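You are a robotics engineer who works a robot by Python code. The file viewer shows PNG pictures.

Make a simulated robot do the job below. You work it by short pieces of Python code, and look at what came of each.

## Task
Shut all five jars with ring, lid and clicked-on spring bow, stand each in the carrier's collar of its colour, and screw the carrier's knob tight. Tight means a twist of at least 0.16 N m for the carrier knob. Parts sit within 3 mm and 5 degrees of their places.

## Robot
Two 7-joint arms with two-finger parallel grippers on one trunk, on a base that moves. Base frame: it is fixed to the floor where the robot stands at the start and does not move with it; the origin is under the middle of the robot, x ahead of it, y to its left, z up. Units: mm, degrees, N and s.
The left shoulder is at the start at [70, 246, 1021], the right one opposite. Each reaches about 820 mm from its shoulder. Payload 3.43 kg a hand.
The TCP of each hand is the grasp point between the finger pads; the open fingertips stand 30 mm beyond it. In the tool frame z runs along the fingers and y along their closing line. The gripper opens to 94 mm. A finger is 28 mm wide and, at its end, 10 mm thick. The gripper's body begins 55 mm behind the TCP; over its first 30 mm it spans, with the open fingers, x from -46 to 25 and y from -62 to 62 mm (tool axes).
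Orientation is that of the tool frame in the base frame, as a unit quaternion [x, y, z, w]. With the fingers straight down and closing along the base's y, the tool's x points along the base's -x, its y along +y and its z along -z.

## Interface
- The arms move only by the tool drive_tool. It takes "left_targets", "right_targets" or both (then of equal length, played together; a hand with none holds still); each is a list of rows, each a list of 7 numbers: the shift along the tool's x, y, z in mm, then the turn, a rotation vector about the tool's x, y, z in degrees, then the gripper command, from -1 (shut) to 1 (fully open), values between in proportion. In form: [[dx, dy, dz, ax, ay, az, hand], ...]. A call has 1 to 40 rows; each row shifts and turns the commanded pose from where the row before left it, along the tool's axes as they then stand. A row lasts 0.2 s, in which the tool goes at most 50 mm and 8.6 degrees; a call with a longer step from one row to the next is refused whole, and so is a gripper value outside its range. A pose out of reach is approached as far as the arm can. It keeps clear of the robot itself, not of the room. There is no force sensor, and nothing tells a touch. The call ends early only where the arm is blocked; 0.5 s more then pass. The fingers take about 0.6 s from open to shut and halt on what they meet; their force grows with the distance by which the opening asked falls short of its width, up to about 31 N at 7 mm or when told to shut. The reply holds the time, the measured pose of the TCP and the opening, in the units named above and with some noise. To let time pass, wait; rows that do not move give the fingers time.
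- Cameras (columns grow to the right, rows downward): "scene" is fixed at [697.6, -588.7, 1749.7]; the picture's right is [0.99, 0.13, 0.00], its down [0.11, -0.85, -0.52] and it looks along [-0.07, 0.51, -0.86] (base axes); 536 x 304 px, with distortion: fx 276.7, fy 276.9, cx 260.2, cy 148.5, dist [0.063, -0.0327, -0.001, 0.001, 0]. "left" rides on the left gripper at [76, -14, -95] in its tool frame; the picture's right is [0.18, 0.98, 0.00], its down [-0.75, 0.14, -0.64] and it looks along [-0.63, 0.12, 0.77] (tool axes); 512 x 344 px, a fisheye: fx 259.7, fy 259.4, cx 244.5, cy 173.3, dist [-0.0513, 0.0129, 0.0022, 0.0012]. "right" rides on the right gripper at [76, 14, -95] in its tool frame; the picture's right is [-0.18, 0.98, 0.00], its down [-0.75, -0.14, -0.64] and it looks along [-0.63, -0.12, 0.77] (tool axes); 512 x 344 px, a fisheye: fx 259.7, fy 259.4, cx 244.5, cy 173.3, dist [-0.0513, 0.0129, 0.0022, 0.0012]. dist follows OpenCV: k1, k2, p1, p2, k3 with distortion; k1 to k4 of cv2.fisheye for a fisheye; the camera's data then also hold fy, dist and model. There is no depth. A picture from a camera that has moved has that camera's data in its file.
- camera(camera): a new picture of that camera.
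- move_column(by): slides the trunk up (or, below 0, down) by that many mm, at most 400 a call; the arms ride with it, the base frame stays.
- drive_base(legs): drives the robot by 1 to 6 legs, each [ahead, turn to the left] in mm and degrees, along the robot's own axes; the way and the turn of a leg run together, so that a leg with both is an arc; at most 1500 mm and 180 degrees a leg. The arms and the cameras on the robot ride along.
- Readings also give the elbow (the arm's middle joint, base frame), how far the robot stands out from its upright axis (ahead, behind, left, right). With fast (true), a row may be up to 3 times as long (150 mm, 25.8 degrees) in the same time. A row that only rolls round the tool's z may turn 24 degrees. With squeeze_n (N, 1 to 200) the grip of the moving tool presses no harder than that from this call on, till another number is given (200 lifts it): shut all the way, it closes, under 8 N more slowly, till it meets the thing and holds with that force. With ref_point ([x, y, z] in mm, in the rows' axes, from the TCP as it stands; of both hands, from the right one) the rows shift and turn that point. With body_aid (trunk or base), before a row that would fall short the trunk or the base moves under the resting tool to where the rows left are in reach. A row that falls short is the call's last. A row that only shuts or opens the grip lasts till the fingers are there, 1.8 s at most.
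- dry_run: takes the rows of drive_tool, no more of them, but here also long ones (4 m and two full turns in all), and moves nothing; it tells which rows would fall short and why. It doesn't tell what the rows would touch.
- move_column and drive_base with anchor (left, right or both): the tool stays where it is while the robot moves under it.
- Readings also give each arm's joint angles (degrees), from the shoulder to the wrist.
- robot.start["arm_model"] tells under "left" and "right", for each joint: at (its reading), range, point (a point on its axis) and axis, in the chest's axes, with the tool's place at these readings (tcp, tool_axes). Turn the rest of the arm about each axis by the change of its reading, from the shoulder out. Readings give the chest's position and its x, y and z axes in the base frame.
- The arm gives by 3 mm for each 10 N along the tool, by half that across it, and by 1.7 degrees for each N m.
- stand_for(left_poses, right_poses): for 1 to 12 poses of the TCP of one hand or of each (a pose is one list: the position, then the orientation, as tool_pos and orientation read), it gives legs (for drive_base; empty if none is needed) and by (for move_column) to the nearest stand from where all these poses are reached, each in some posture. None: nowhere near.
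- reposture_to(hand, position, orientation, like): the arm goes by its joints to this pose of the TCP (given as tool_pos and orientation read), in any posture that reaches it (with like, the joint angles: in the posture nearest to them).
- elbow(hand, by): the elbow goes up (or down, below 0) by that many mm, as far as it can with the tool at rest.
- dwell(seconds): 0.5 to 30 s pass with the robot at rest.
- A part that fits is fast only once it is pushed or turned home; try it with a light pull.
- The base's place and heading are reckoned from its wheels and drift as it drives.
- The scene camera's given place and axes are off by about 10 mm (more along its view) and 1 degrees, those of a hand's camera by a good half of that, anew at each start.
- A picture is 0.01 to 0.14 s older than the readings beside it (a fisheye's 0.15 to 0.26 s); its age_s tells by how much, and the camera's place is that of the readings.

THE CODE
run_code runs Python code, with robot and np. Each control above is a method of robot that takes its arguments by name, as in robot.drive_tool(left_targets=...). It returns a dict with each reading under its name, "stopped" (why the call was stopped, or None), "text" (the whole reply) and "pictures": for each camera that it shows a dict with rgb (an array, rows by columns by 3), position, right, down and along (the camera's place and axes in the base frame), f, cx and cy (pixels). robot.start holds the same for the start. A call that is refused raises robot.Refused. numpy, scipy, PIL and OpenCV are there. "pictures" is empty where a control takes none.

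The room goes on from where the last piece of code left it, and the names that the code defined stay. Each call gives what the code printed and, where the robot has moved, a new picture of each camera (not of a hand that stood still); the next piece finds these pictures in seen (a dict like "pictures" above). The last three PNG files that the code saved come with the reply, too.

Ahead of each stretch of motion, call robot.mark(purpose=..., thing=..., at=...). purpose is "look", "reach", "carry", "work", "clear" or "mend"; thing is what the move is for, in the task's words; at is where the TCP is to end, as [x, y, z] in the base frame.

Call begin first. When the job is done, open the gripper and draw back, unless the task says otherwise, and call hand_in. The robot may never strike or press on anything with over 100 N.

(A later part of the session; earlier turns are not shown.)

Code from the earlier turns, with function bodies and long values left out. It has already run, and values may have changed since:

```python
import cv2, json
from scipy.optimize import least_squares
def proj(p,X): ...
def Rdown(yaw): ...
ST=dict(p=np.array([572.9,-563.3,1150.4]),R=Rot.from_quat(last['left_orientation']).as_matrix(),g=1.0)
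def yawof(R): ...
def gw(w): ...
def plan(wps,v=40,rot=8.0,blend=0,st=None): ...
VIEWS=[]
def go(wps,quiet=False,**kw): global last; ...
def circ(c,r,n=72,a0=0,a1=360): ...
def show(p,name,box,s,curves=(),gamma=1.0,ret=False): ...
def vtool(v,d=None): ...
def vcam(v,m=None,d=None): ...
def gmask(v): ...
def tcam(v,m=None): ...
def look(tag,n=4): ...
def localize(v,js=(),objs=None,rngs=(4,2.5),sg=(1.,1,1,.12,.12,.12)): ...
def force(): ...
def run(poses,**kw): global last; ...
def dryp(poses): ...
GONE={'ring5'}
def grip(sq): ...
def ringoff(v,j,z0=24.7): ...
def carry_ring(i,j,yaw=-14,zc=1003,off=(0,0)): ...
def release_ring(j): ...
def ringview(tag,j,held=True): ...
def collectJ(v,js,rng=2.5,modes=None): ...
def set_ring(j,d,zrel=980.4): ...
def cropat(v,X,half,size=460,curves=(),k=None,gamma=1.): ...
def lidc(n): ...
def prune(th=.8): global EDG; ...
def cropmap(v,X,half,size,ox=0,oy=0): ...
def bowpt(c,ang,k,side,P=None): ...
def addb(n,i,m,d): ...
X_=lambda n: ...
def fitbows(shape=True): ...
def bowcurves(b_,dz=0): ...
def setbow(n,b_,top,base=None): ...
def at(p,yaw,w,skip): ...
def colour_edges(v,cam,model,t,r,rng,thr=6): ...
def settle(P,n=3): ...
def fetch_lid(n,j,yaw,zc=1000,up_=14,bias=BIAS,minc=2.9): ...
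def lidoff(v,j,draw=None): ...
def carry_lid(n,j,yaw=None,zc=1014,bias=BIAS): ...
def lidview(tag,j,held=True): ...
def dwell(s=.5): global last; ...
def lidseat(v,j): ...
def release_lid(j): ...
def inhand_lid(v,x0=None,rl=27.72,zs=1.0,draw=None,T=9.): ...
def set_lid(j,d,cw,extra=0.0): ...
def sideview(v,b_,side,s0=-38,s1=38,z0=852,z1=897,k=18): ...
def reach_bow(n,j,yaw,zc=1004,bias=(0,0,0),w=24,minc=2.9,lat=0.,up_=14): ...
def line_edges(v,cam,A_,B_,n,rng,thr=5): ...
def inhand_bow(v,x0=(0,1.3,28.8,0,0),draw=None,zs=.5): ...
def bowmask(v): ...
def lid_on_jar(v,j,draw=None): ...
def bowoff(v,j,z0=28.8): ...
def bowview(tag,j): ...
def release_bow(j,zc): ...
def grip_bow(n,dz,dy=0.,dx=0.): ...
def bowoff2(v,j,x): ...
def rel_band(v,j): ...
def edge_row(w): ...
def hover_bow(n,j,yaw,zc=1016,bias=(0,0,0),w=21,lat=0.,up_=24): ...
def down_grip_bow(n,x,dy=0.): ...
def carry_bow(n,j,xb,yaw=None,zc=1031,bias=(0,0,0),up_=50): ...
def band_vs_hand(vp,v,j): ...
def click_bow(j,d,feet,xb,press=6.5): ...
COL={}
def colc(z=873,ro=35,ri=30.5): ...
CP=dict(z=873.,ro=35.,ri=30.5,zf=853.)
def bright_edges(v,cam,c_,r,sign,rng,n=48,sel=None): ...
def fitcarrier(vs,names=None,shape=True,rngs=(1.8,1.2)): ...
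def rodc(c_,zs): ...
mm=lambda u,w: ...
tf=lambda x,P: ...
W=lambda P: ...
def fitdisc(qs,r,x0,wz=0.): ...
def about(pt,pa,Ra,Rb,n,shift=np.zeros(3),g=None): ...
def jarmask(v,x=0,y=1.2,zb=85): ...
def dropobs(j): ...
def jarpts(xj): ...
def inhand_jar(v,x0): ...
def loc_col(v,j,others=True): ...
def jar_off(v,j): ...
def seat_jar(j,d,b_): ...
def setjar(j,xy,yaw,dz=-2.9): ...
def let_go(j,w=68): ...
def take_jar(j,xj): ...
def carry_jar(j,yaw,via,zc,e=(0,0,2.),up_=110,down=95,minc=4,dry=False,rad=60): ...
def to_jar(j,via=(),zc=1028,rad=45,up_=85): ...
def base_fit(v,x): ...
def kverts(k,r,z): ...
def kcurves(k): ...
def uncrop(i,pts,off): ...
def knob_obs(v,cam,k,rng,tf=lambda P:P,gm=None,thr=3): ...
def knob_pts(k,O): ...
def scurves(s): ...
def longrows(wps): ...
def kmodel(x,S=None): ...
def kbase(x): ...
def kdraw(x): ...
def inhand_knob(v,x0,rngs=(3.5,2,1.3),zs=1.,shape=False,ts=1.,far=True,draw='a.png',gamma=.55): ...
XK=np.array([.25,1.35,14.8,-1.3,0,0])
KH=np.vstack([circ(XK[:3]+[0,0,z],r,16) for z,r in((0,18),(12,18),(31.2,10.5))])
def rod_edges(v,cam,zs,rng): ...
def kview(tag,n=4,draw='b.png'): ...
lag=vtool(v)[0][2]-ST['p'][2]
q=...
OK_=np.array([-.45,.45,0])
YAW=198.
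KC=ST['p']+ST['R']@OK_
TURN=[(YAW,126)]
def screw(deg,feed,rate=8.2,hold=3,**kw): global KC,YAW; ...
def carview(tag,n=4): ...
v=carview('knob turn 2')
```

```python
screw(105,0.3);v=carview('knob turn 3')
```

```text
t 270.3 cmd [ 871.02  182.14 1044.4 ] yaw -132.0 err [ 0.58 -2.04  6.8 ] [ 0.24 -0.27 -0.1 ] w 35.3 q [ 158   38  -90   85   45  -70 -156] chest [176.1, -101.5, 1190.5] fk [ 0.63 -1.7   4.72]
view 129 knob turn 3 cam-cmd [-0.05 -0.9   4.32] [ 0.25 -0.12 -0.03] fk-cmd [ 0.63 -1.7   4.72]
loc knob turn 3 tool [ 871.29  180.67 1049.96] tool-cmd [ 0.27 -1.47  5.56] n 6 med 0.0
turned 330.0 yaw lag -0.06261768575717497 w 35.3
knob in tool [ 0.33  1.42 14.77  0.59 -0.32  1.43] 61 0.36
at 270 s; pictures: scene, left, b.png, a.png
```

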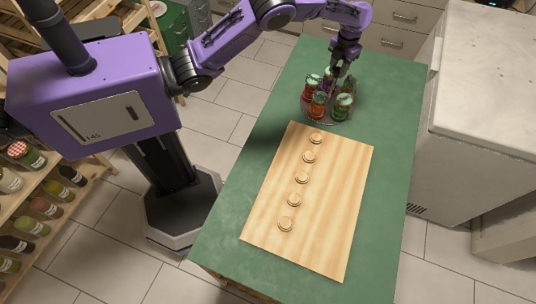

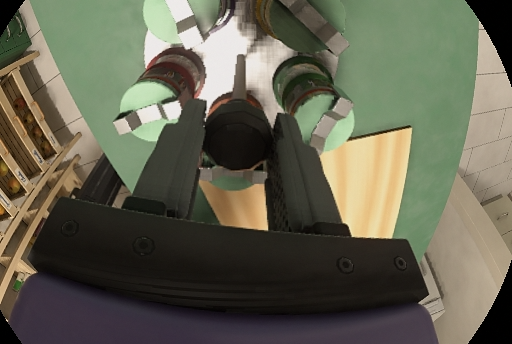

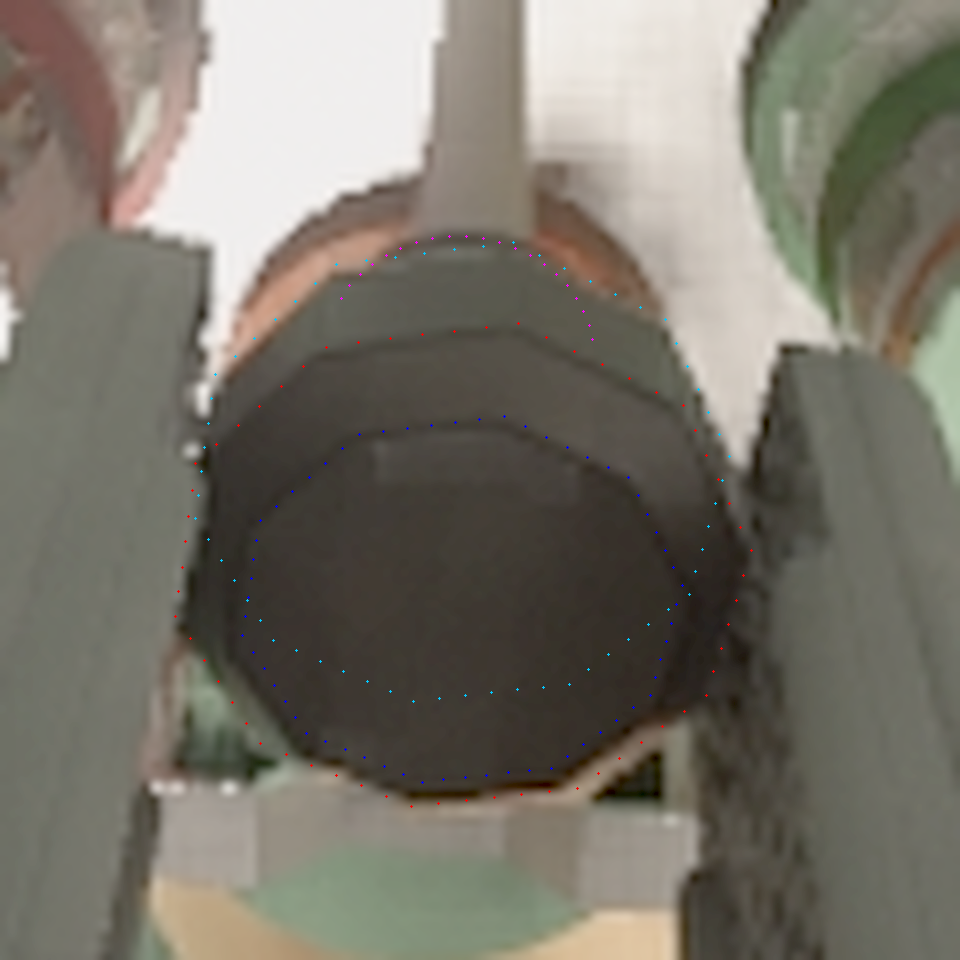

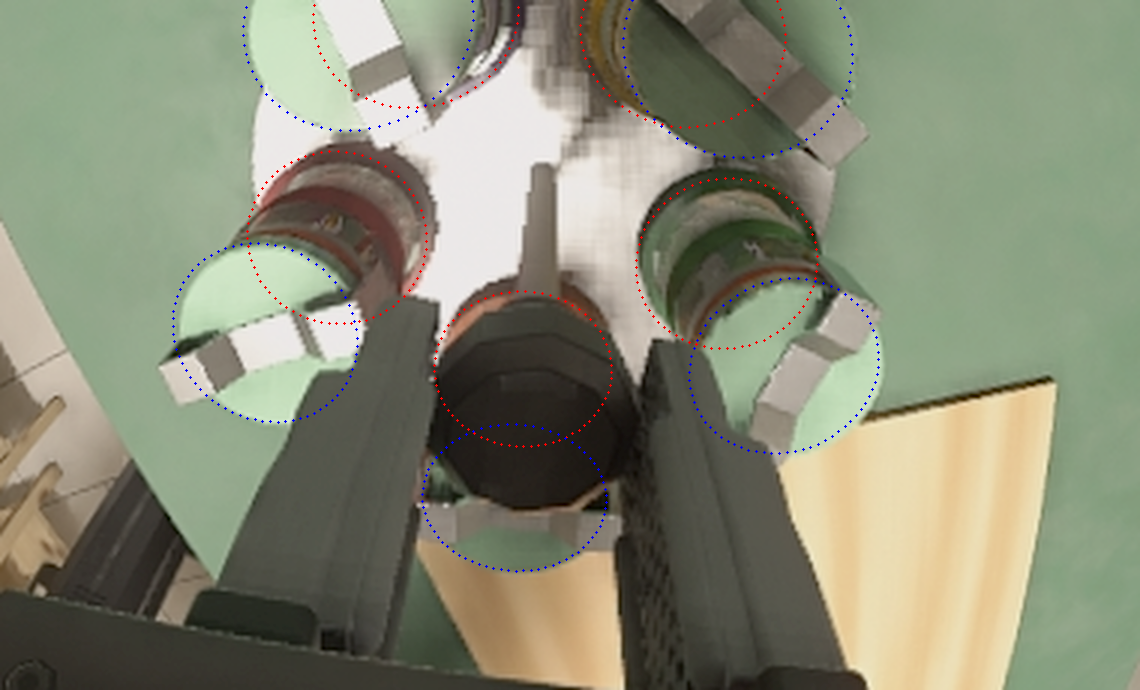

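```python
LIDC={n:COL[n].copy() for n in COL};BY={'red':-18,'purple':-100,'yellow':-72,'orange':-36,'green':36}
def lid_obs(v,rng):
    cam=vcam(v);w=dict(v);w.pop('gm',None);w['mask']=False;gm=gmask(w).astype(np.uint8)
    cv2.fillConvexPoly(gm,cv2.convexHull(proj(tcam(v),KH*[1.1,1.1,1]).round().astype(np.int32)),1);O=[]
    for k,n in enumerate(COL):
        m=gm.copy();u=np.array([np.cos(np.radians(BY[n])),np.sin(np.radians(BY[n]))]);p_=np.array([-u[1],u[0]])
        B=np.array([np.r_[LIDC[n]+u*a+p_*b,z] for a in(-33,33) for b in(-9,9) for z in(950,971)]);cv2.fillConvexPoly(m,cv2.convexHull(proj(cam,B).round().astype(np.int32)),1)
        c_=np.r_[LIDC[n],958.7];a0=np.arctan2(*(cam['position']-c_)[1::-1]);t=a0+np.radians(np.linspace(110,250,40))
        o=colour_edges(v,cam,lambda t,r:np.c_[c_[0]+r*np.cos(t),c_[1]+r*np.sin(t),c_[2]+0*t],t,27.72,rng,thr=5)
        if len(o):q=o[:,1:3].round().astype(int);o=o[m[q[:,1],q[:,0]]==0];O+=[(k,0,*a) for a in o]
        c_=np.r_[COL[n],CP['z']];t=a0+np.radians(np.linspace(-70,70,30))
        for kk in COL:cv2.fillConvexPoly(m,cv2.convexHull(proj(cam,np.vstack([circ(np.r_[LIDC[kk],z],29.5) for z in(905,959)])).round().astype(np.int32)),1)
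        o=colour_edges(v,cam,lambda t,r:np.c_[c_[0]+r*np.cos(t),c_[1]+r*np.sin(t),c_[2]+0*t],t,CP['ro'],min(rng,1.6),thr=8)
        if len(o):q=o[:,1:3].round().astype(int);o=o[m[q[:,1],q[:,0]]==0];O+=[(k,1,*a) for a in o]
    return np.array(O)
def lid_res(v,d,O,L):
    k=O[:,0].astype(int);isc=O[:,1]>0;C=np.where(isc[:,None],np.array([COL[n] for n in COL])[k],L[k]);r=np.where(isc,CP['ro'],27.72)
    X=np.c_[C[:,0]+r*np.cos(O[:,2]),C[:,1]+r*np.sin(O[:,2]),np.where(isc,CP['z'],958.7)];return np.sum((proj(vcam(v,None,d),X)-O[:,3:5])*O[:,5:7],1)/.4*np.where(isc,.6,1)
def carfit(idx,free=True,rngs=(4,2.5,1.5)):
    vs=[VIEWS[i] for i in idx];D=np.array([v.get('dc',v.get('d',np.zeros(6))) for v in vs]);L=np.array([LIDC[n] for n in COL]);L0=L.copy();sv=[v.get('d',np.zeros(6)) for v in vs]
    for rng in rngs:
        for v,d in zip(vs,D):v['d']=d
        E=[lid_obs(v,rng) for v in vs]
        fr=lambda x:np.concatenate([lid_res(v,x[10+6*i:16+6*i],O,x[:10].reshape(5,2)) for i,(v,O) in enumerate(zip(vs,E))]+[(x[:10]-L0.ravel())*(.7 if free else 50),(x[10:].reshape(-1,6)/[2,2,2,.15,.15,.5]).ravel()])
        g=least_squares(fr,np.r_[L.ravel(),D.ravel()],loss='cauchy',f_scale=1.);L=g.x[:10].reshape(5,2);D=g.x[10:].reshape(-1,6)
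        for k,n in enumerate(COL):LIDC[n]=L[k]
    for i,v,d,O,s in zip(idx,vs,D,E,sv):
        v['dc']=d;v['d']=s;tp,Rt=vtool(v,d);print(i,v['tag'],'tool',tp,'z-cmd %.2f'%(tp[2]-v['cmd'][0][2]),'yaw-cmd %.2f'%((yawof(Rt)-yawof(v['cmd'][1])+180)%360-180),'knob',(tp+Rt@XK[:3])[:2],len(O),np.median(np.abs(lid_res(v,d,O,L))).round(2))
    if free:print({n:(LIDC[n]-COL[n]).round(1).tolist() for n in COL})
carfit([123,124,125,126,127,128,129])
```

```text
123 knob over stud tool [ 870.23  182.68 1085.06] z-cmd 4.06 yaw-cmd -0.11 knob [870.86 181.57] 131 0.3
124 knob just over stud tool [ 870.62  183.47 1062.56] z-cmd 3.86 yaw-cmd 0.01 knob [871.21 182.34] 113 0.26
125 knob on stud 1 tool [ 870.03  183.33 1054.38] z-cmd 3.68 yaw-cmd 0.03 knob [870.65 182.19] 118 0.32
126 knob on stud 2 tool [ 870.07  182.44 1050.94] z-cmd 5.25 yaw-cmd -0.01 knob [870.7  181.34] 115 0.24
127 knob turn 1 tool [ 873.26  182.73 1050.38] z-cmd 5.69 yaw-cmd -0.08 knob [871.83 182.9 ] 156 0.33
128 knob turn 2 tool [ 871.99  179.84 1049.71] z-cmd 5.02 yaw-cmd 0.45 knob [872.39 181.33] 117 0.34
129 knob turn 3 tool [ 869.65  181.74 1049.67] z-cmd 5.27 yaw-cmd -0.08 knob [870.87 181.1 ] 164 0.35
{'red': [0.1, -0.6], 'orange': [-0.8, 0.2], 'green': [-0.8, -0.6], 'yellow': [-0.3, 0.7], 'purple': [-0.6, -0.1]}
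at 270 s; pictures: none, as the robot has not moved
```

```python
def rollrows(p,y0,y1,g,rate):
    n=int(np.ceil(abs(y1-y0)/rate));return [(np.array(p,float),Rdown(y),g) for y in np.linspace(y0,y1,n+1)[1:]]
def rewind(deg,p):
    global YAW
    g=gw(46);P=[(np.array(p,float),ST['R'].copy(),g)]+rollrows(p,YAW,YAW+deg,g,23.2)
    s=dict(ST);t=dryp(P);print(t);assert t=='every row is in reach'
    robot.mark(purpose="reach",thing="carrier knob, fresh grip",at=list(map(float,p)))
    go([(ST['p'].copy(),None,g)]);run(settle(P,3));YAW+=deg
    v=look('knob regrip',4);carfit([len(VIEWS)-1],free=False);x=inhand_knob(v,[.8,1.2,13.5,0,0,0],zs=.5,ts=.2,draw='b.png');return x
x=rewind(324,(870.8,181.2,1044.4))
```

```text
every row is in reach
t 271.4 cmd [ 871.02  182.14 1044.4 ] err [-0.92 -2.24  3.6 ] rot [ 0.24 -0.27 -0.1 ] w 46.1 q [ 158   38  -90   85   45  -70 -156] cz 1190.5
t 275.0 cmd [ 870.8  181.2 1044.4] yaw -168.0 err [-0.3 -1.4  3.3] [ 0.01 -0.11 -0.18] w 46.1 q [129  39 -94  85  83 -87 158] chest [176.5, -101.4, 1190.6] fk [ 0.78 -1.07  2.88]
view 130 knob regrip cam-cmd [ 0.35 -1.74  3.89] [ 0.04  0.09 -0.04] fk-cmd [ 0.78 -1.07  2.88]
130 knob regrip tool [ 869.72  182.54 1047.49] z-cmd 3.09 yaw-cmd -1.17 knob [870.18 181.27] 124 0.22
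knob in tool [ 1.46  0.89 11.8  -1.31 -0.09  0.13] 68 0.2
at 275 s; pictures: scene, left, b.png
```

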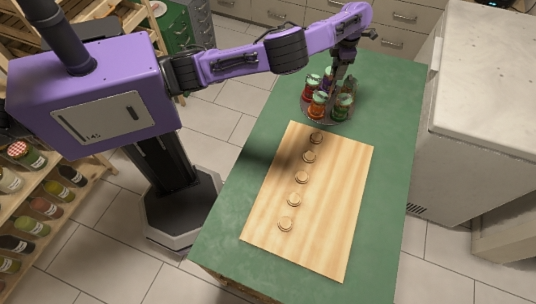

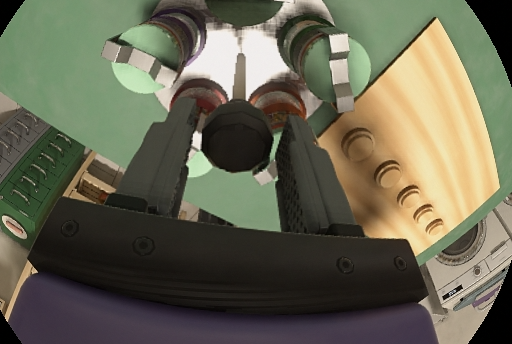

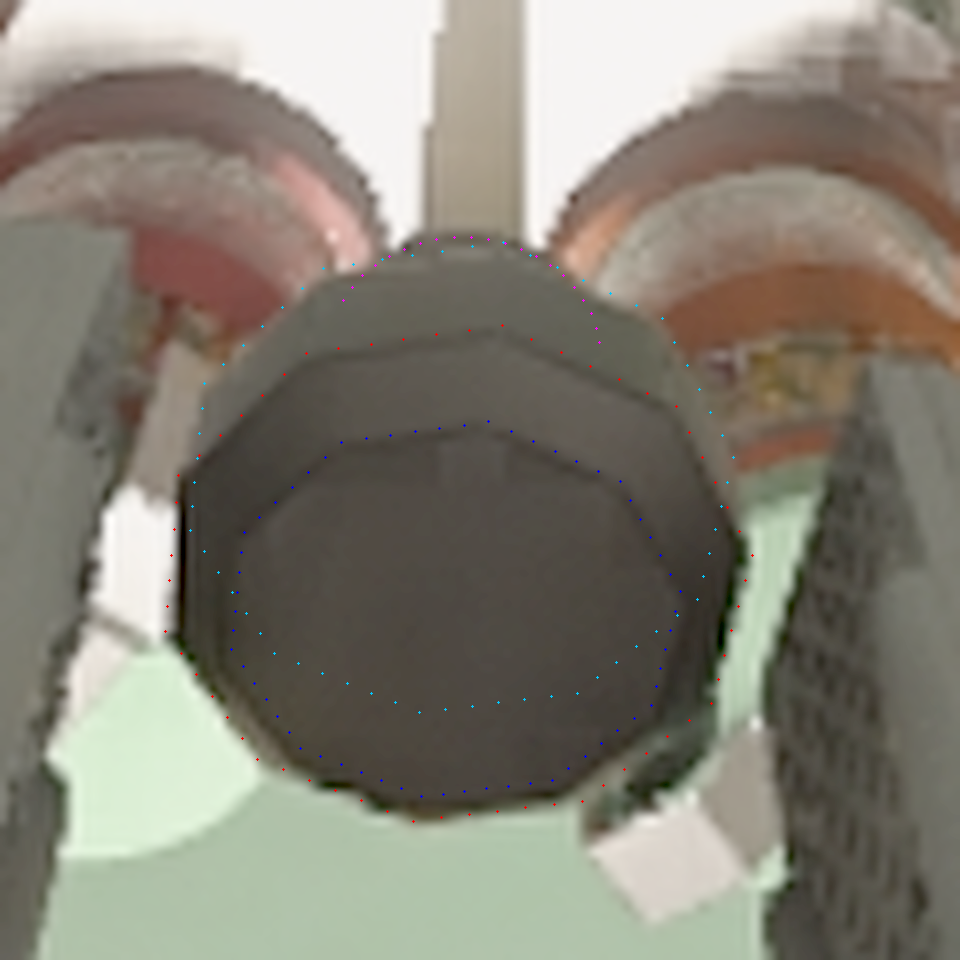

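```python
v=look('knob regrip b',4);carfit([len(VIEWS)-1],free=False);x=inhand_knob(v,[.8,1.2,12.7,0,0,0],zs=.3,ts=.2,draw=None)
grip(7)
v=look('knob regripped',4);carfit([len(VIEWS)-1],free=False);XK=inhand_knob(v,[.8,1.2,12.7,0,0,0],zs=.3,ts=.2,draw='c.png');XK[4:]=0
TOT=330.;REF=len(VIEWS)-1
def roll(deg,feed,rate=15,hold=4):
    global YAW,TOT
    p=ST['p'].copy();P=rollrows(p,YAW,YAW-deg,-1.,rate)
    if feed:P=P[:len(P)//2]+[(p-[0,0,feed],P[len(P)//2-1][1],-1.)]+[(p-[0,0,feed],R,g) for _,R,g in P[len(P)//2:]]
    assert dryp(P)=='every row is in reach',dryp(P)
    robot.mark(purpose="work",thing="screw the carrier's knob tight",at=P[-1][0].tolist())
    run(settle(P,hold));YAW-=deg;TOT+=deg
def kcheck(tag):
    v=look(tag,4);carfit([len(VIEWS)-1],free=False);print('hand turned',TOT,'w',v['w']);x=inhand_knob(v,XK,zs=.5,ts=.2,draw='b.png')
    show(vcam(v,None,v['dc']),'a.png',(60,0,440,230),3,[np.vstack([circ(np.r_[COL[n],CP['z']],CP['ro']) for n in COL]),np.vstack([circ(np.r_[LIDC[n],958.7],27.7) for n in COL])],gamma=.75);return v
OK_=np.array([.1,.35,0]);KC=ST['p']+ST['R']@OK_
screw(90,.4,hold=3);TOT+=90;v=kcheck('knob turn 4')
```

```text
view 131 knob regrip b cam-cmd [ 0.35 -1.74  3.89] [ 0.04  0.09 -0.04] fk-cmd [ 0.78 -1.07  2.88]
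131 knob regrip b tool [ 869.69  182.68 1047.46] z-cmd 3.06 yaw-cmd -1.14 knob [870.15 181.39] 123 0.22
knob in tool [ 1.4   0.92 11.87 -0.76 -0.15  0.15] 69 0.27 
t 276.2 cmd [ 870.8  181.2 1044.4] yaw -168.0 err [-0.1 -1.   2.9] [ 0.    0.   -0.18] w 35.0 q [129  39 -94  85  83 -86 158] chest [176.4, -101.3, 1190.6] fk [ 0.97 -0.75  2.16]
view 132 knob regripped cam-cmd [ 0.48 -1.27  3.52] [ 0.1   0.14 -0.02] fk-cmd [ 0.97 -0.75  2.16]
132 knob regripped tool [ 869.71  182.84 1047.25] z-cmd 2.85 yaw-cmd -0.21 knob [870.2  181.58] 120 0.26
knob in tool [ 0.92  1.17 11.99  0.88 -0.08  0.09] 63 0.3 
t 279.3 cmd [ 871.29  181.05 1044.  ] yaw 102.0 err [-0.09 -0.85  2.  ] [ 0.16  0.02 -0.07] w 35.0 q [132  39 -94  85  78 -83  68] chest [177.3, -101.0, 1191.9] fk [ 1.2  -0.47  2.77]
view 133 knob turn 4 cam-cmd [-0.23 -0.79  3.78] [ 0.37  0.04 -0.14] fk-cmd [ 1.2  -0.47  2.77]
133 knob turn 4 tool [ 872.79  182.64 1047.35] z-cmd 3.35 yaw-cmd -0.12 knob [871.79 181.62] 157 0.42
hand turned 420.0 w 35.0
knob in tool [ 0.9   1.36 11.76 -0.61 -0.02 -0.  ] 63 0.23
at 279 s; pictures: scene, left, c.png, b.png, a.png
```

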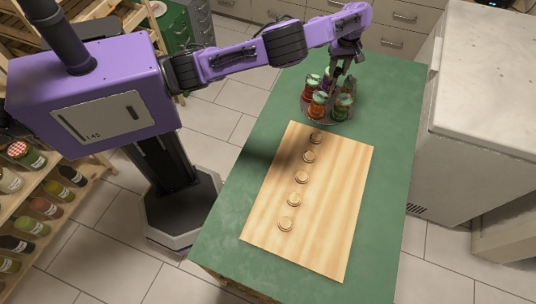

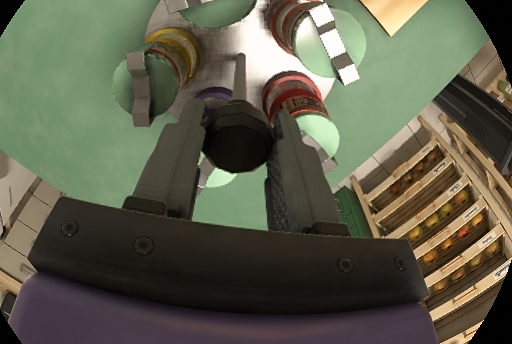

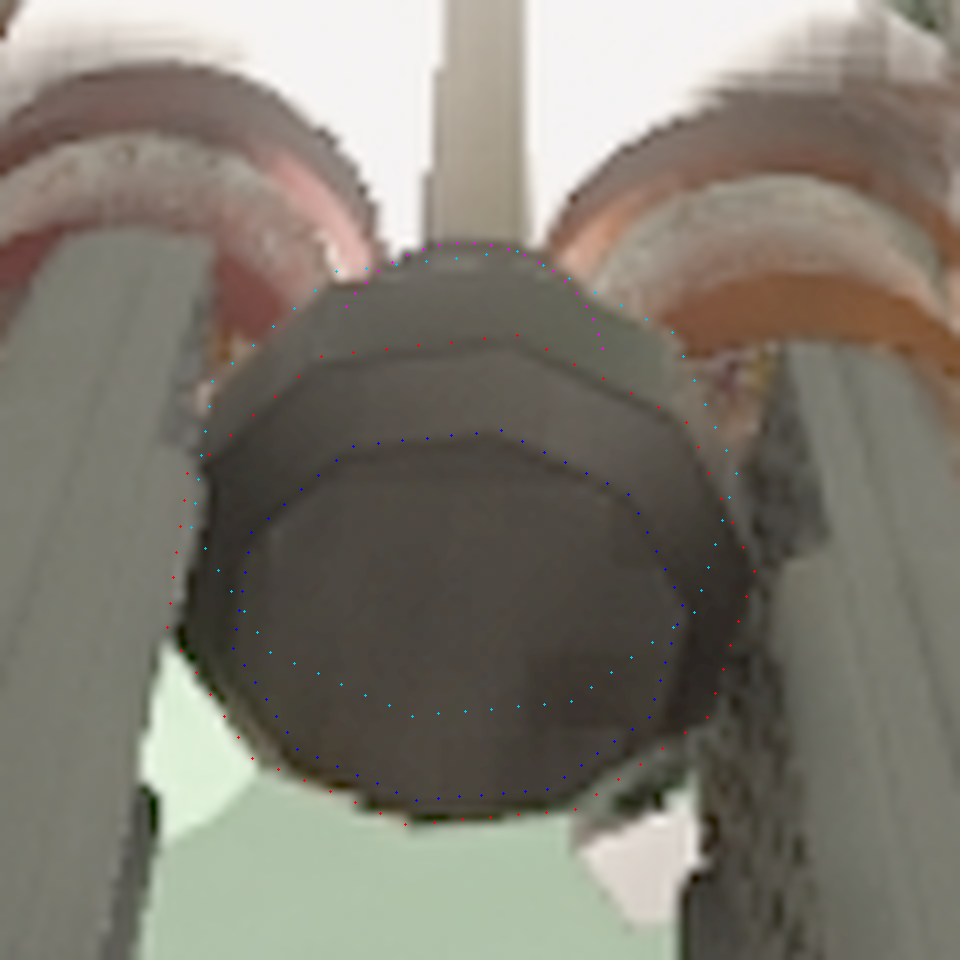

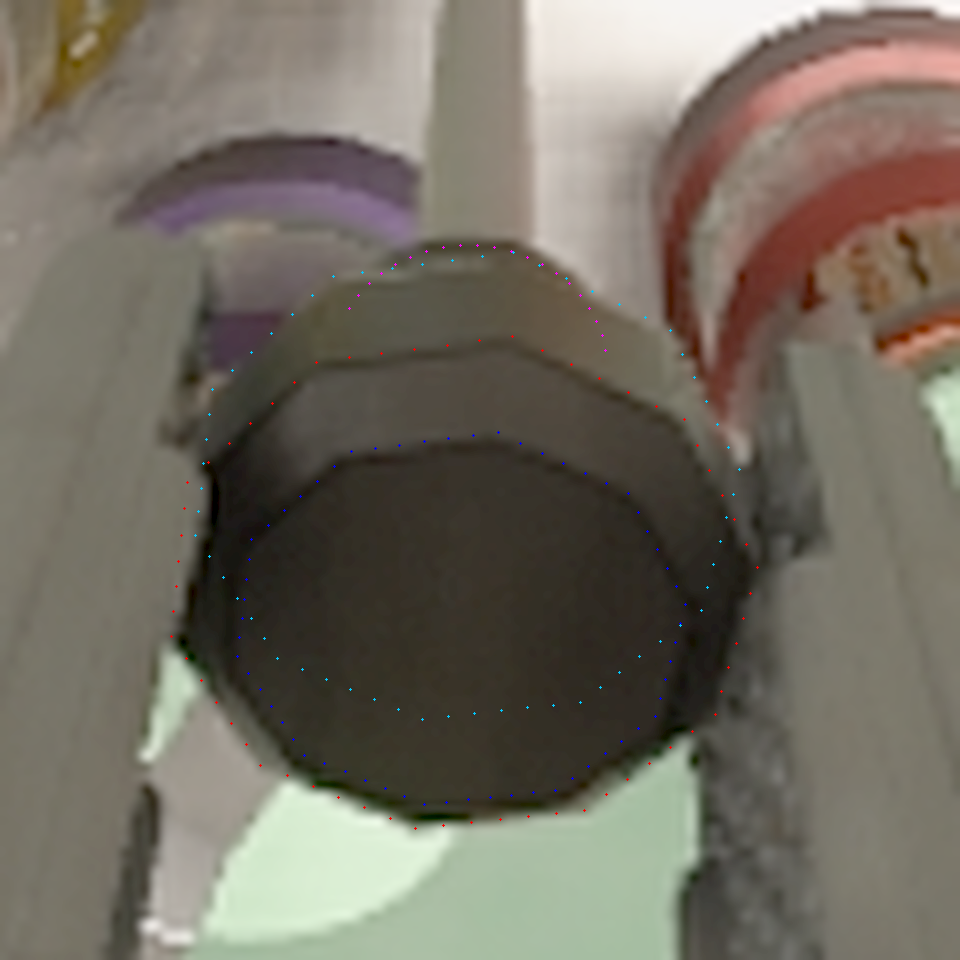

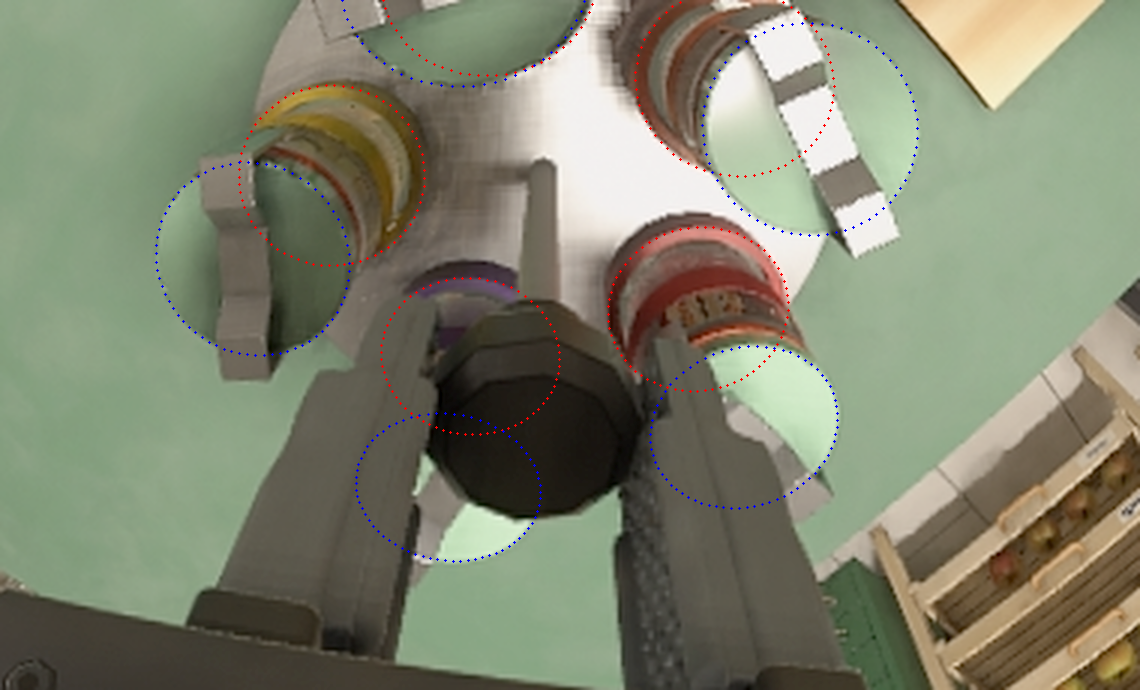

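```python
def stretch(deg,feed,tag):
    global TOT
    screw(deg,feed,hold=3);TOT+=deg;v=look(tag,4);carfit([len(VIEWS)-1],free=False)
    # the knob's phase in the hand, tried from several starts
    best=[]
    import io,contextlib
    for ph in(0,9,18,27):
        f=io.StringIO()
        with contextlib.redirect_stdout(f):x=inhand_knob(v,np.r_[XK[:3],ph,0,0],rngs=(2.5,1.6,1.2),zs=.3,ts=.2,draw=None)
        best.append((float(f.getvalue().split()[-1]),int(f.getvalue().split()[-2]),x))
    print([(b[0],b[1],round(float(b[2][3]),1)) for b in best]);x=min(best,key=lambda b:b[0])[2];print('hand turned',TOT,'w',v['w'],'knob',x)
    show(tcam(v),'b.png',(180,70,300,190),8,kdraw(x),gamma=.55)
    show(vcam(v,None,v['dc']),'a.png',(60,0,440,230),3,[np.vstack([circ(np.r_[COL[n],CP['z']],CP['ro']) for n in COL]),np.vstack([circ(np.r_[LIDC[n],958.7],27.7) for n in COL])],gamma=.75);return x
x=stretch(65,.3,'knob turn 5')
```

```text
t 281.6 cmd [ 871.26  180.66 1043.7 ] yaw 37.0 err [ 0.04 -0.66  2.1 ] [ 0.44 -0.22 -0.28] w 35.0 q [137  39 -93  86  72 -80   4] chest [177.9, -98.9, 1191.0] fk [1.67 1.7  2.75]
view 134 knob turn 5 cam-cmd [-0.48  0.28  3.46] [ 0.55 -0.33 -0.25] fk-cmd [1.67 1.7  2.75]
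134 knob turn 5 tool [ 872.99  181.18 1047.23] z-cmd 3.53 yaw-cmd 0.20 knob [871.58 181.7 ] 123 0.36
[(0.39, 64, -1.7), (0.35, 63, -2.4), (0.59, 45, 18.5), (0.4, 61, 33.6)]
hand turned 485.0 w 35.0 knob [ 0.61  1.41 12.14 -2.42  0.11 -0.04]
at 282 s; pictures: scene, left, b.png, a.png
```

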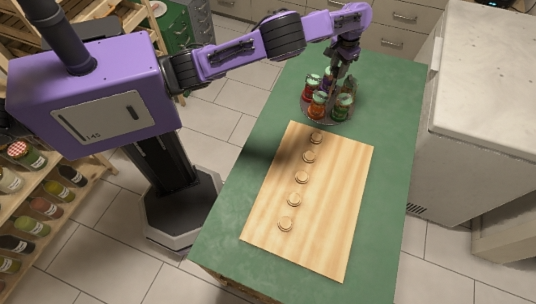

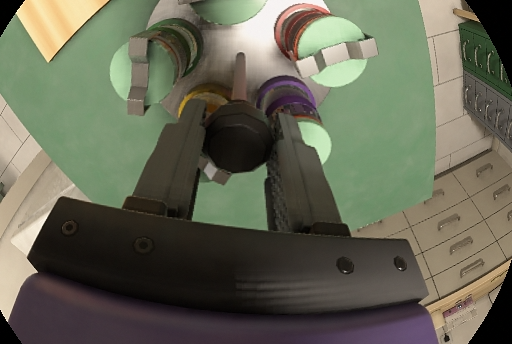

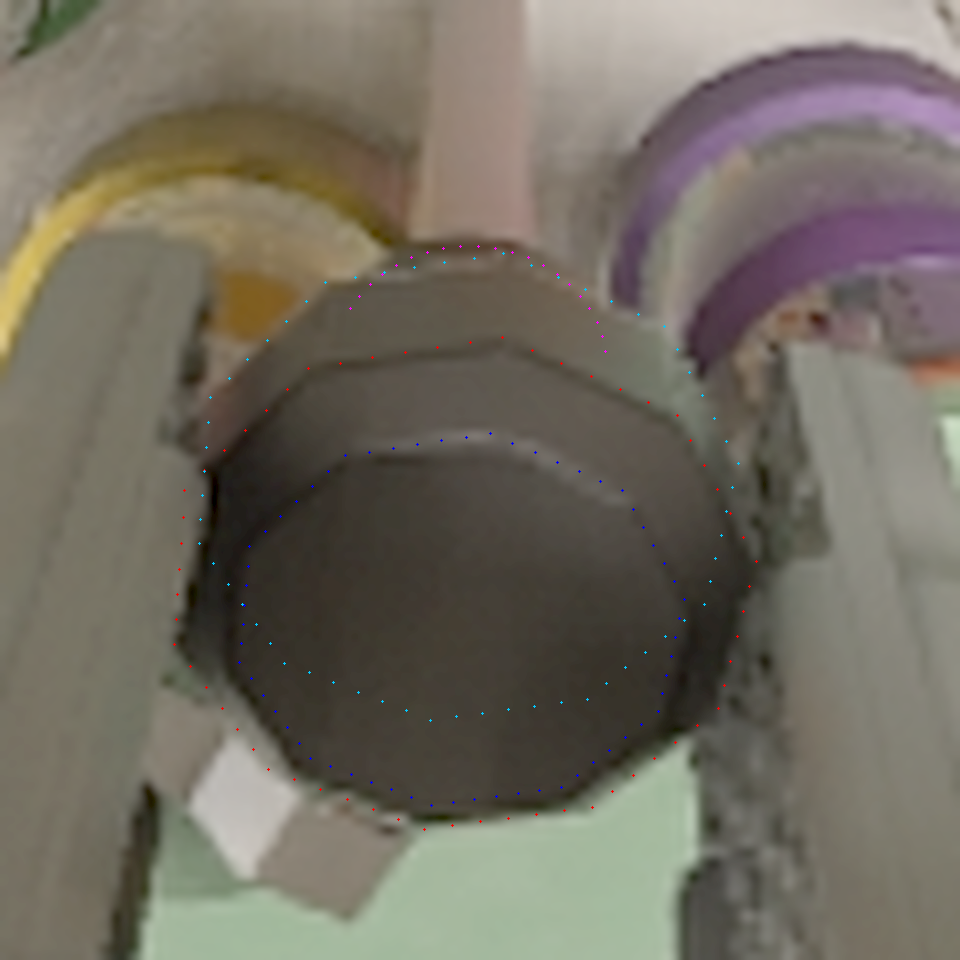

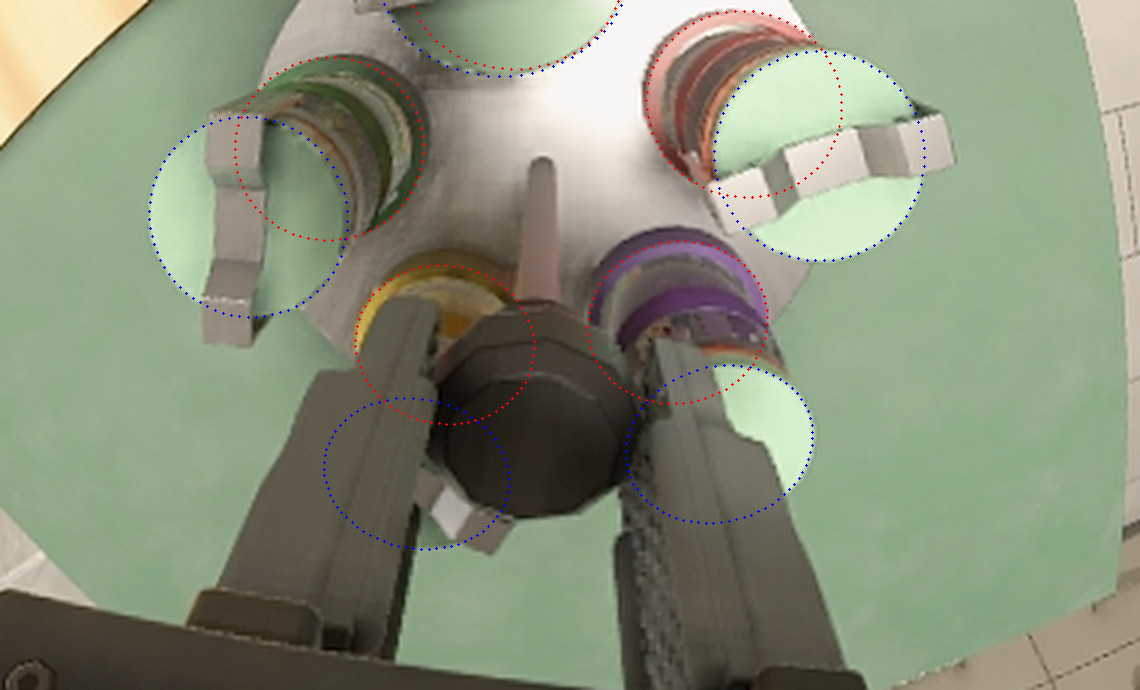

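```python
x=stretch(64,.3,'knob turn 6')
if abs((x[3]+2+18)%36-18)<3.5:x=stretch(52,.2,'knob turn 7')
```

```text
t 283.9 cmd [ 870.9   180.52 1043.4 ] yaw -27.0 err [ 0.4  -0.62  2.2 ] [ 0.2  -0.16 -0.07] w 35.0 q [142  39 -92  85  66 -77 -58] chest [177.9, -98.9, 1191.3] fk [1.95 1.65 2.64]
view 135 knob turn 6 cam-cmd [-0.62 -0.19  4.11] [ 0.13 -0.13 -0.16] fk-cmd [1.95 1.65 2.64]
135 knob turn 6 tool [ 872.55  179.82 1046.  ] z-cmd 2.60 yaw-cmd 0.33 knob [872.23 181.38] 119 0.26
[(0.31, 62, -1.8), (0.3, 63, -1.7), (0.49, 54, 27.4), (0.33, 62, 34.3)]
hand turned 549.0 w 35.0 knob [ 0.73  1.2  11.99 -1.68  0.01  0.15]
t 286.0 cmd [ 870.65  180.71 1043.2 ] yaw -79.0 err [ 0.95 -0.71  2.5 ] [ 0.32  0.03 -0.13] w 35.0 q [ 149   38  -91   85   56  -73 -107] chest [176.8, -100.8, 1191.6] fk [ 1.07 -0.59  2.7 ]
view 136 knob turn 7 cam-cmd [-0.1  -1.16  3.3 ] [0.2  0.1  0.02] fk-cmd [ 1.07 -0.59  2.7 ]
136 knob turn 7 tool [ 870.58  180.92 1047.23] z-cmd 4.03 yaw-cmd 0.21 knob [871.55 182.1 ] 136 0.5
[(0.27, 61, -1.9), (0.29, 63, -0.8), (0.48, 45, 21.2), (0.27, 61, 34.1)]
hand turned 601.0 w 35.0 knob [ 0.93  1.43 12.07 -1.92 -0.09 -0.05]
at 286 s; pictures: scene, left, b.png, a.png
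```

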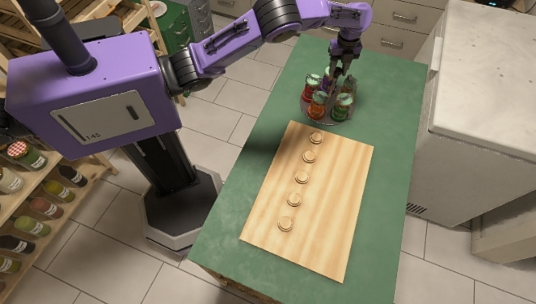

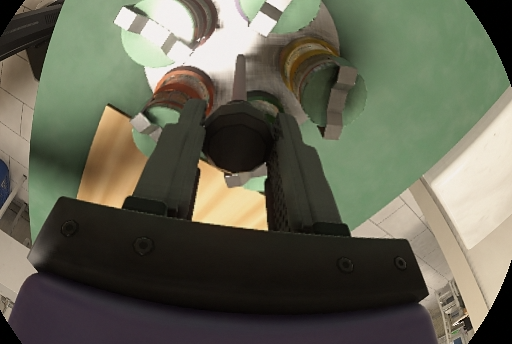

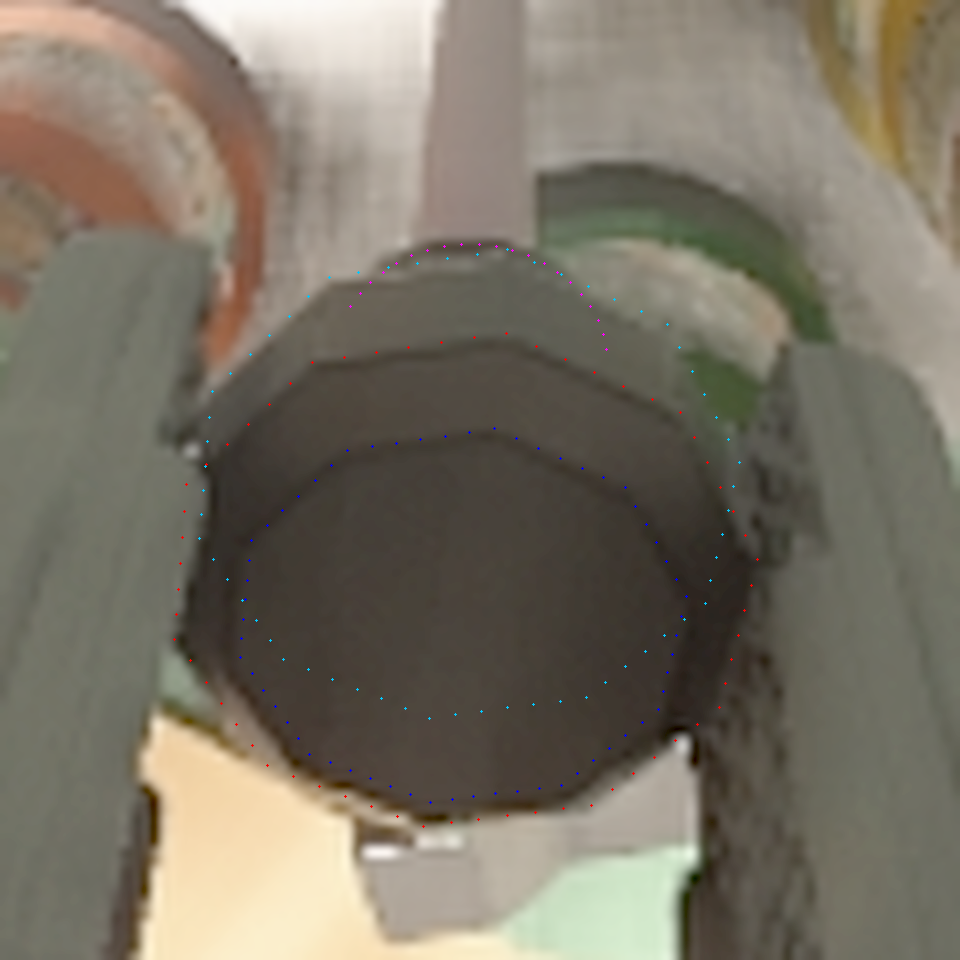

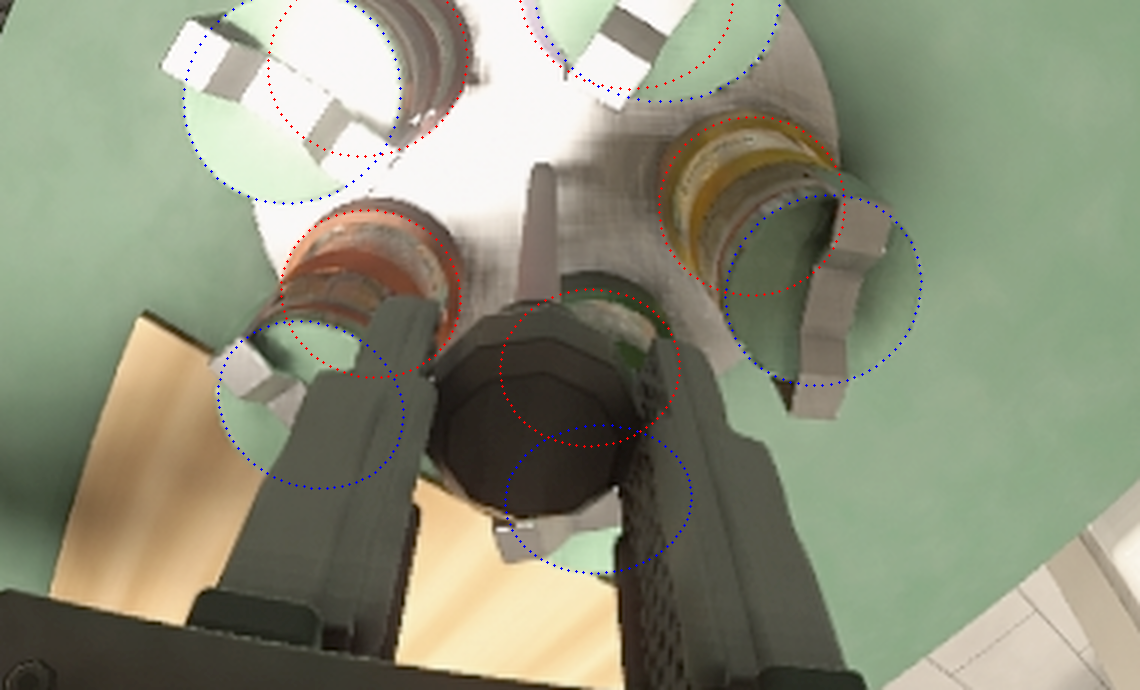

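```python
x=stretch(53,.2,'knob turn 8')
```

```text
t 288.1 cmd [ 870.64  181.04 1043.  ] yaw -132.0 err [ 0.76 -1.14  2.6 ] [ 0.3  -0.12 -0.35] w 35.0 q [ 157   38  -90   86   47  -70 -157] chest [175.5, -99.9, 1190.5] fk [-0.2  -0.47  2.87]
view 137 knob turn 8 cam-cmd [-0.91 -1.95  3.61] [ 0.37 -0.09 -0.1 ] fk-cmd [-0.2  -0.47  2.87]
137 knob turn 8 tool [ 869.75  181.36 1046.71] z-cmd 3.71 yaw-cmd 0.20 knob [871.26 181.38] 159 0.4
[(0.28, 62, -0.1), (0.27, 64, 0.3), (0.51, 50, 25.8), (0.27, 63, 34.9)]
hand turned 654.0 w 35.0 knob [ 0.97  1.18 12.05  0.27 -0.1   0.16]
at 288 s; pictures: scene, left, b.png, a.png
```

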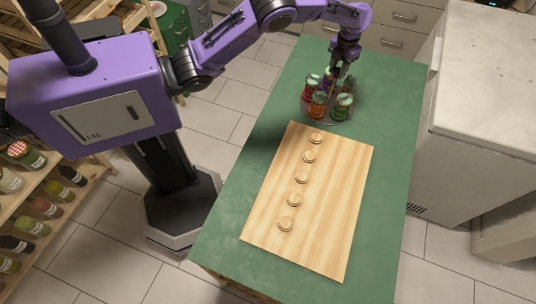

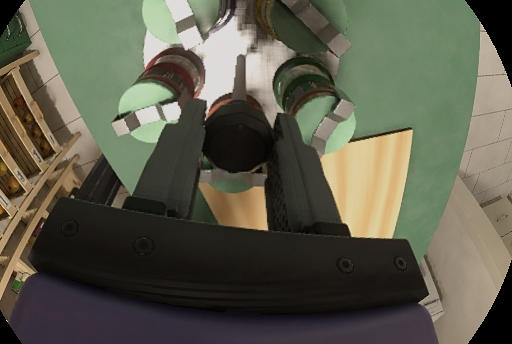

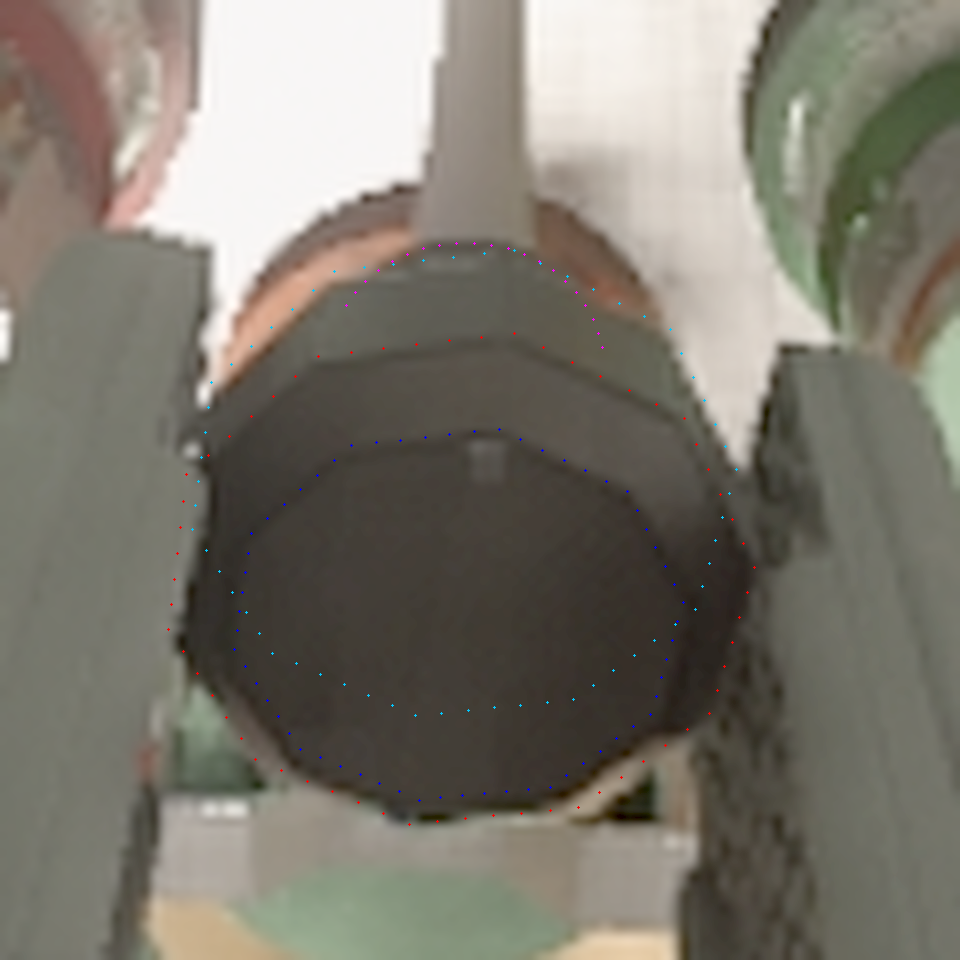

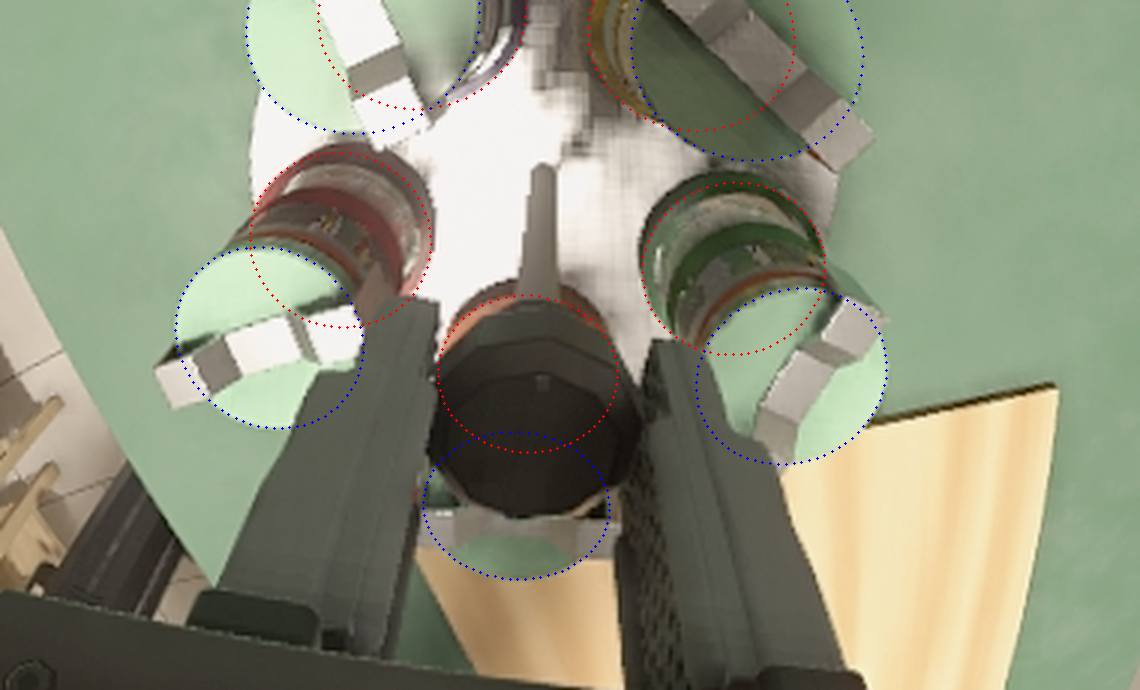

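```python
def rewind(deg,p,sq=7):
    global YAW,XK,KC
    g=gw(46);P=[(np.array(p,float),ST['R'].copy(),g)]+rollrows(p,YAW,YAW+deg,g,23.2)
    t=dryp(P);assert t=='every row is in reach',t
    robot.mark(purpose="reach",thing="carrier knob, fresh grip",at=list(map(float,p)))
    go([(ST['p'].copy(),None,g)]);run(settle(P,3));YAW+=deg
    grip(sq);v=look('knob regripped',4);carfit([len(VIEWS)-1],free=False);XK=inhand_knob(v,[.9,1.2,12.,0,0,0],zs=.5,ts=.2,draw='c.png');XK[4:]=0;KC=ST['p']+ST['R']@OK_
rewind(324,(870.8,181.2,1043.0))
x=stretch(90,.35,'knob turn 9')
if abs((x[3]+1+18)%36-18)<3.5:x=stretch(65,.25,'knob turn 10')
```

```text
t 289.3 cmd [ 870.64  181.04 1043.  ] err [ 2.06 -3.74  4.7 ] rot [ 0.35 -0.22 -0.2 ] w 45.9 q [ 157   38  -90   85   47  -70 -156] cz 1190.4
t 292.9 cmd [ 870.8  181.2 1043. ] yaw -168.0 err [ 1.5 -0.7  4.1] [ 0.15 -0.33 -0.29] w 45.9 q [129  39 -94  85  83 -86 158] chest [175.1, -102.2, 1190.1] fk [-0.21 -2.03  3.22]
t 294.1 cmd [ 870.8  181.2 1043. ] yaw -168.0 err [ 0.3 -0.2  4.6] [ 0.25 -0.2  -0.29] w 35.8 q [129  39 -94  85  83 -86 158] chest [174.9, -102.1, 1190.1] fk [-0.11 -1.73  3.62]
view 138 knob regripped cam-cmd [-0.53 -1.02  4.82] [ 0.24  0.04 -0.19] fk-cmd [-0.11 -1.73  3.62]
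138 knob regripped tool [ 869.72  182.6  1046.72] z-cmd 3.72 yaw-cmd -0.26 knob [870.84 181.7 ] 120 0.19
knob in tool [ 1.18  1.34 11.98 -1.35 -0.1   0.03] 63 0.17 
t 297.0 cmd [ 871.29  181.05 1042.65] yaw 102.0 err [ 1.91 -3.45  4.05] [ 0.23  0.11 -0.39] w 34.9 q [132  39 -93  85  79 -84  68] chest [176.9, -100.4, 1192.2] fk [ 2.31 -1.79  4.41]
view 139 knob turn 9 cam-cmd [-0.73 -2.93  5.33] [ 0.19  0.09 -0.45] fk-cmd [ 2.31 -1.79  4.41]
139 knob turn 9 tool [ 873.73  181.15 1047.07] z-cmd 4.42 yaw-cmd 0.14 knob [872.58 179.75] 147 0.44
[(0.27, 61, -7.7), (0.36, 47, 19.5), (0.6, 38, 22.2), (0.28, 54, 26.1)]
hand turned 744.0 w 34.9 knob [-1.04  1.3  11.69 -7.73  0.05 -0.01]
at 297 s; pictures: scene, left, c.png, b.png, a.png
```

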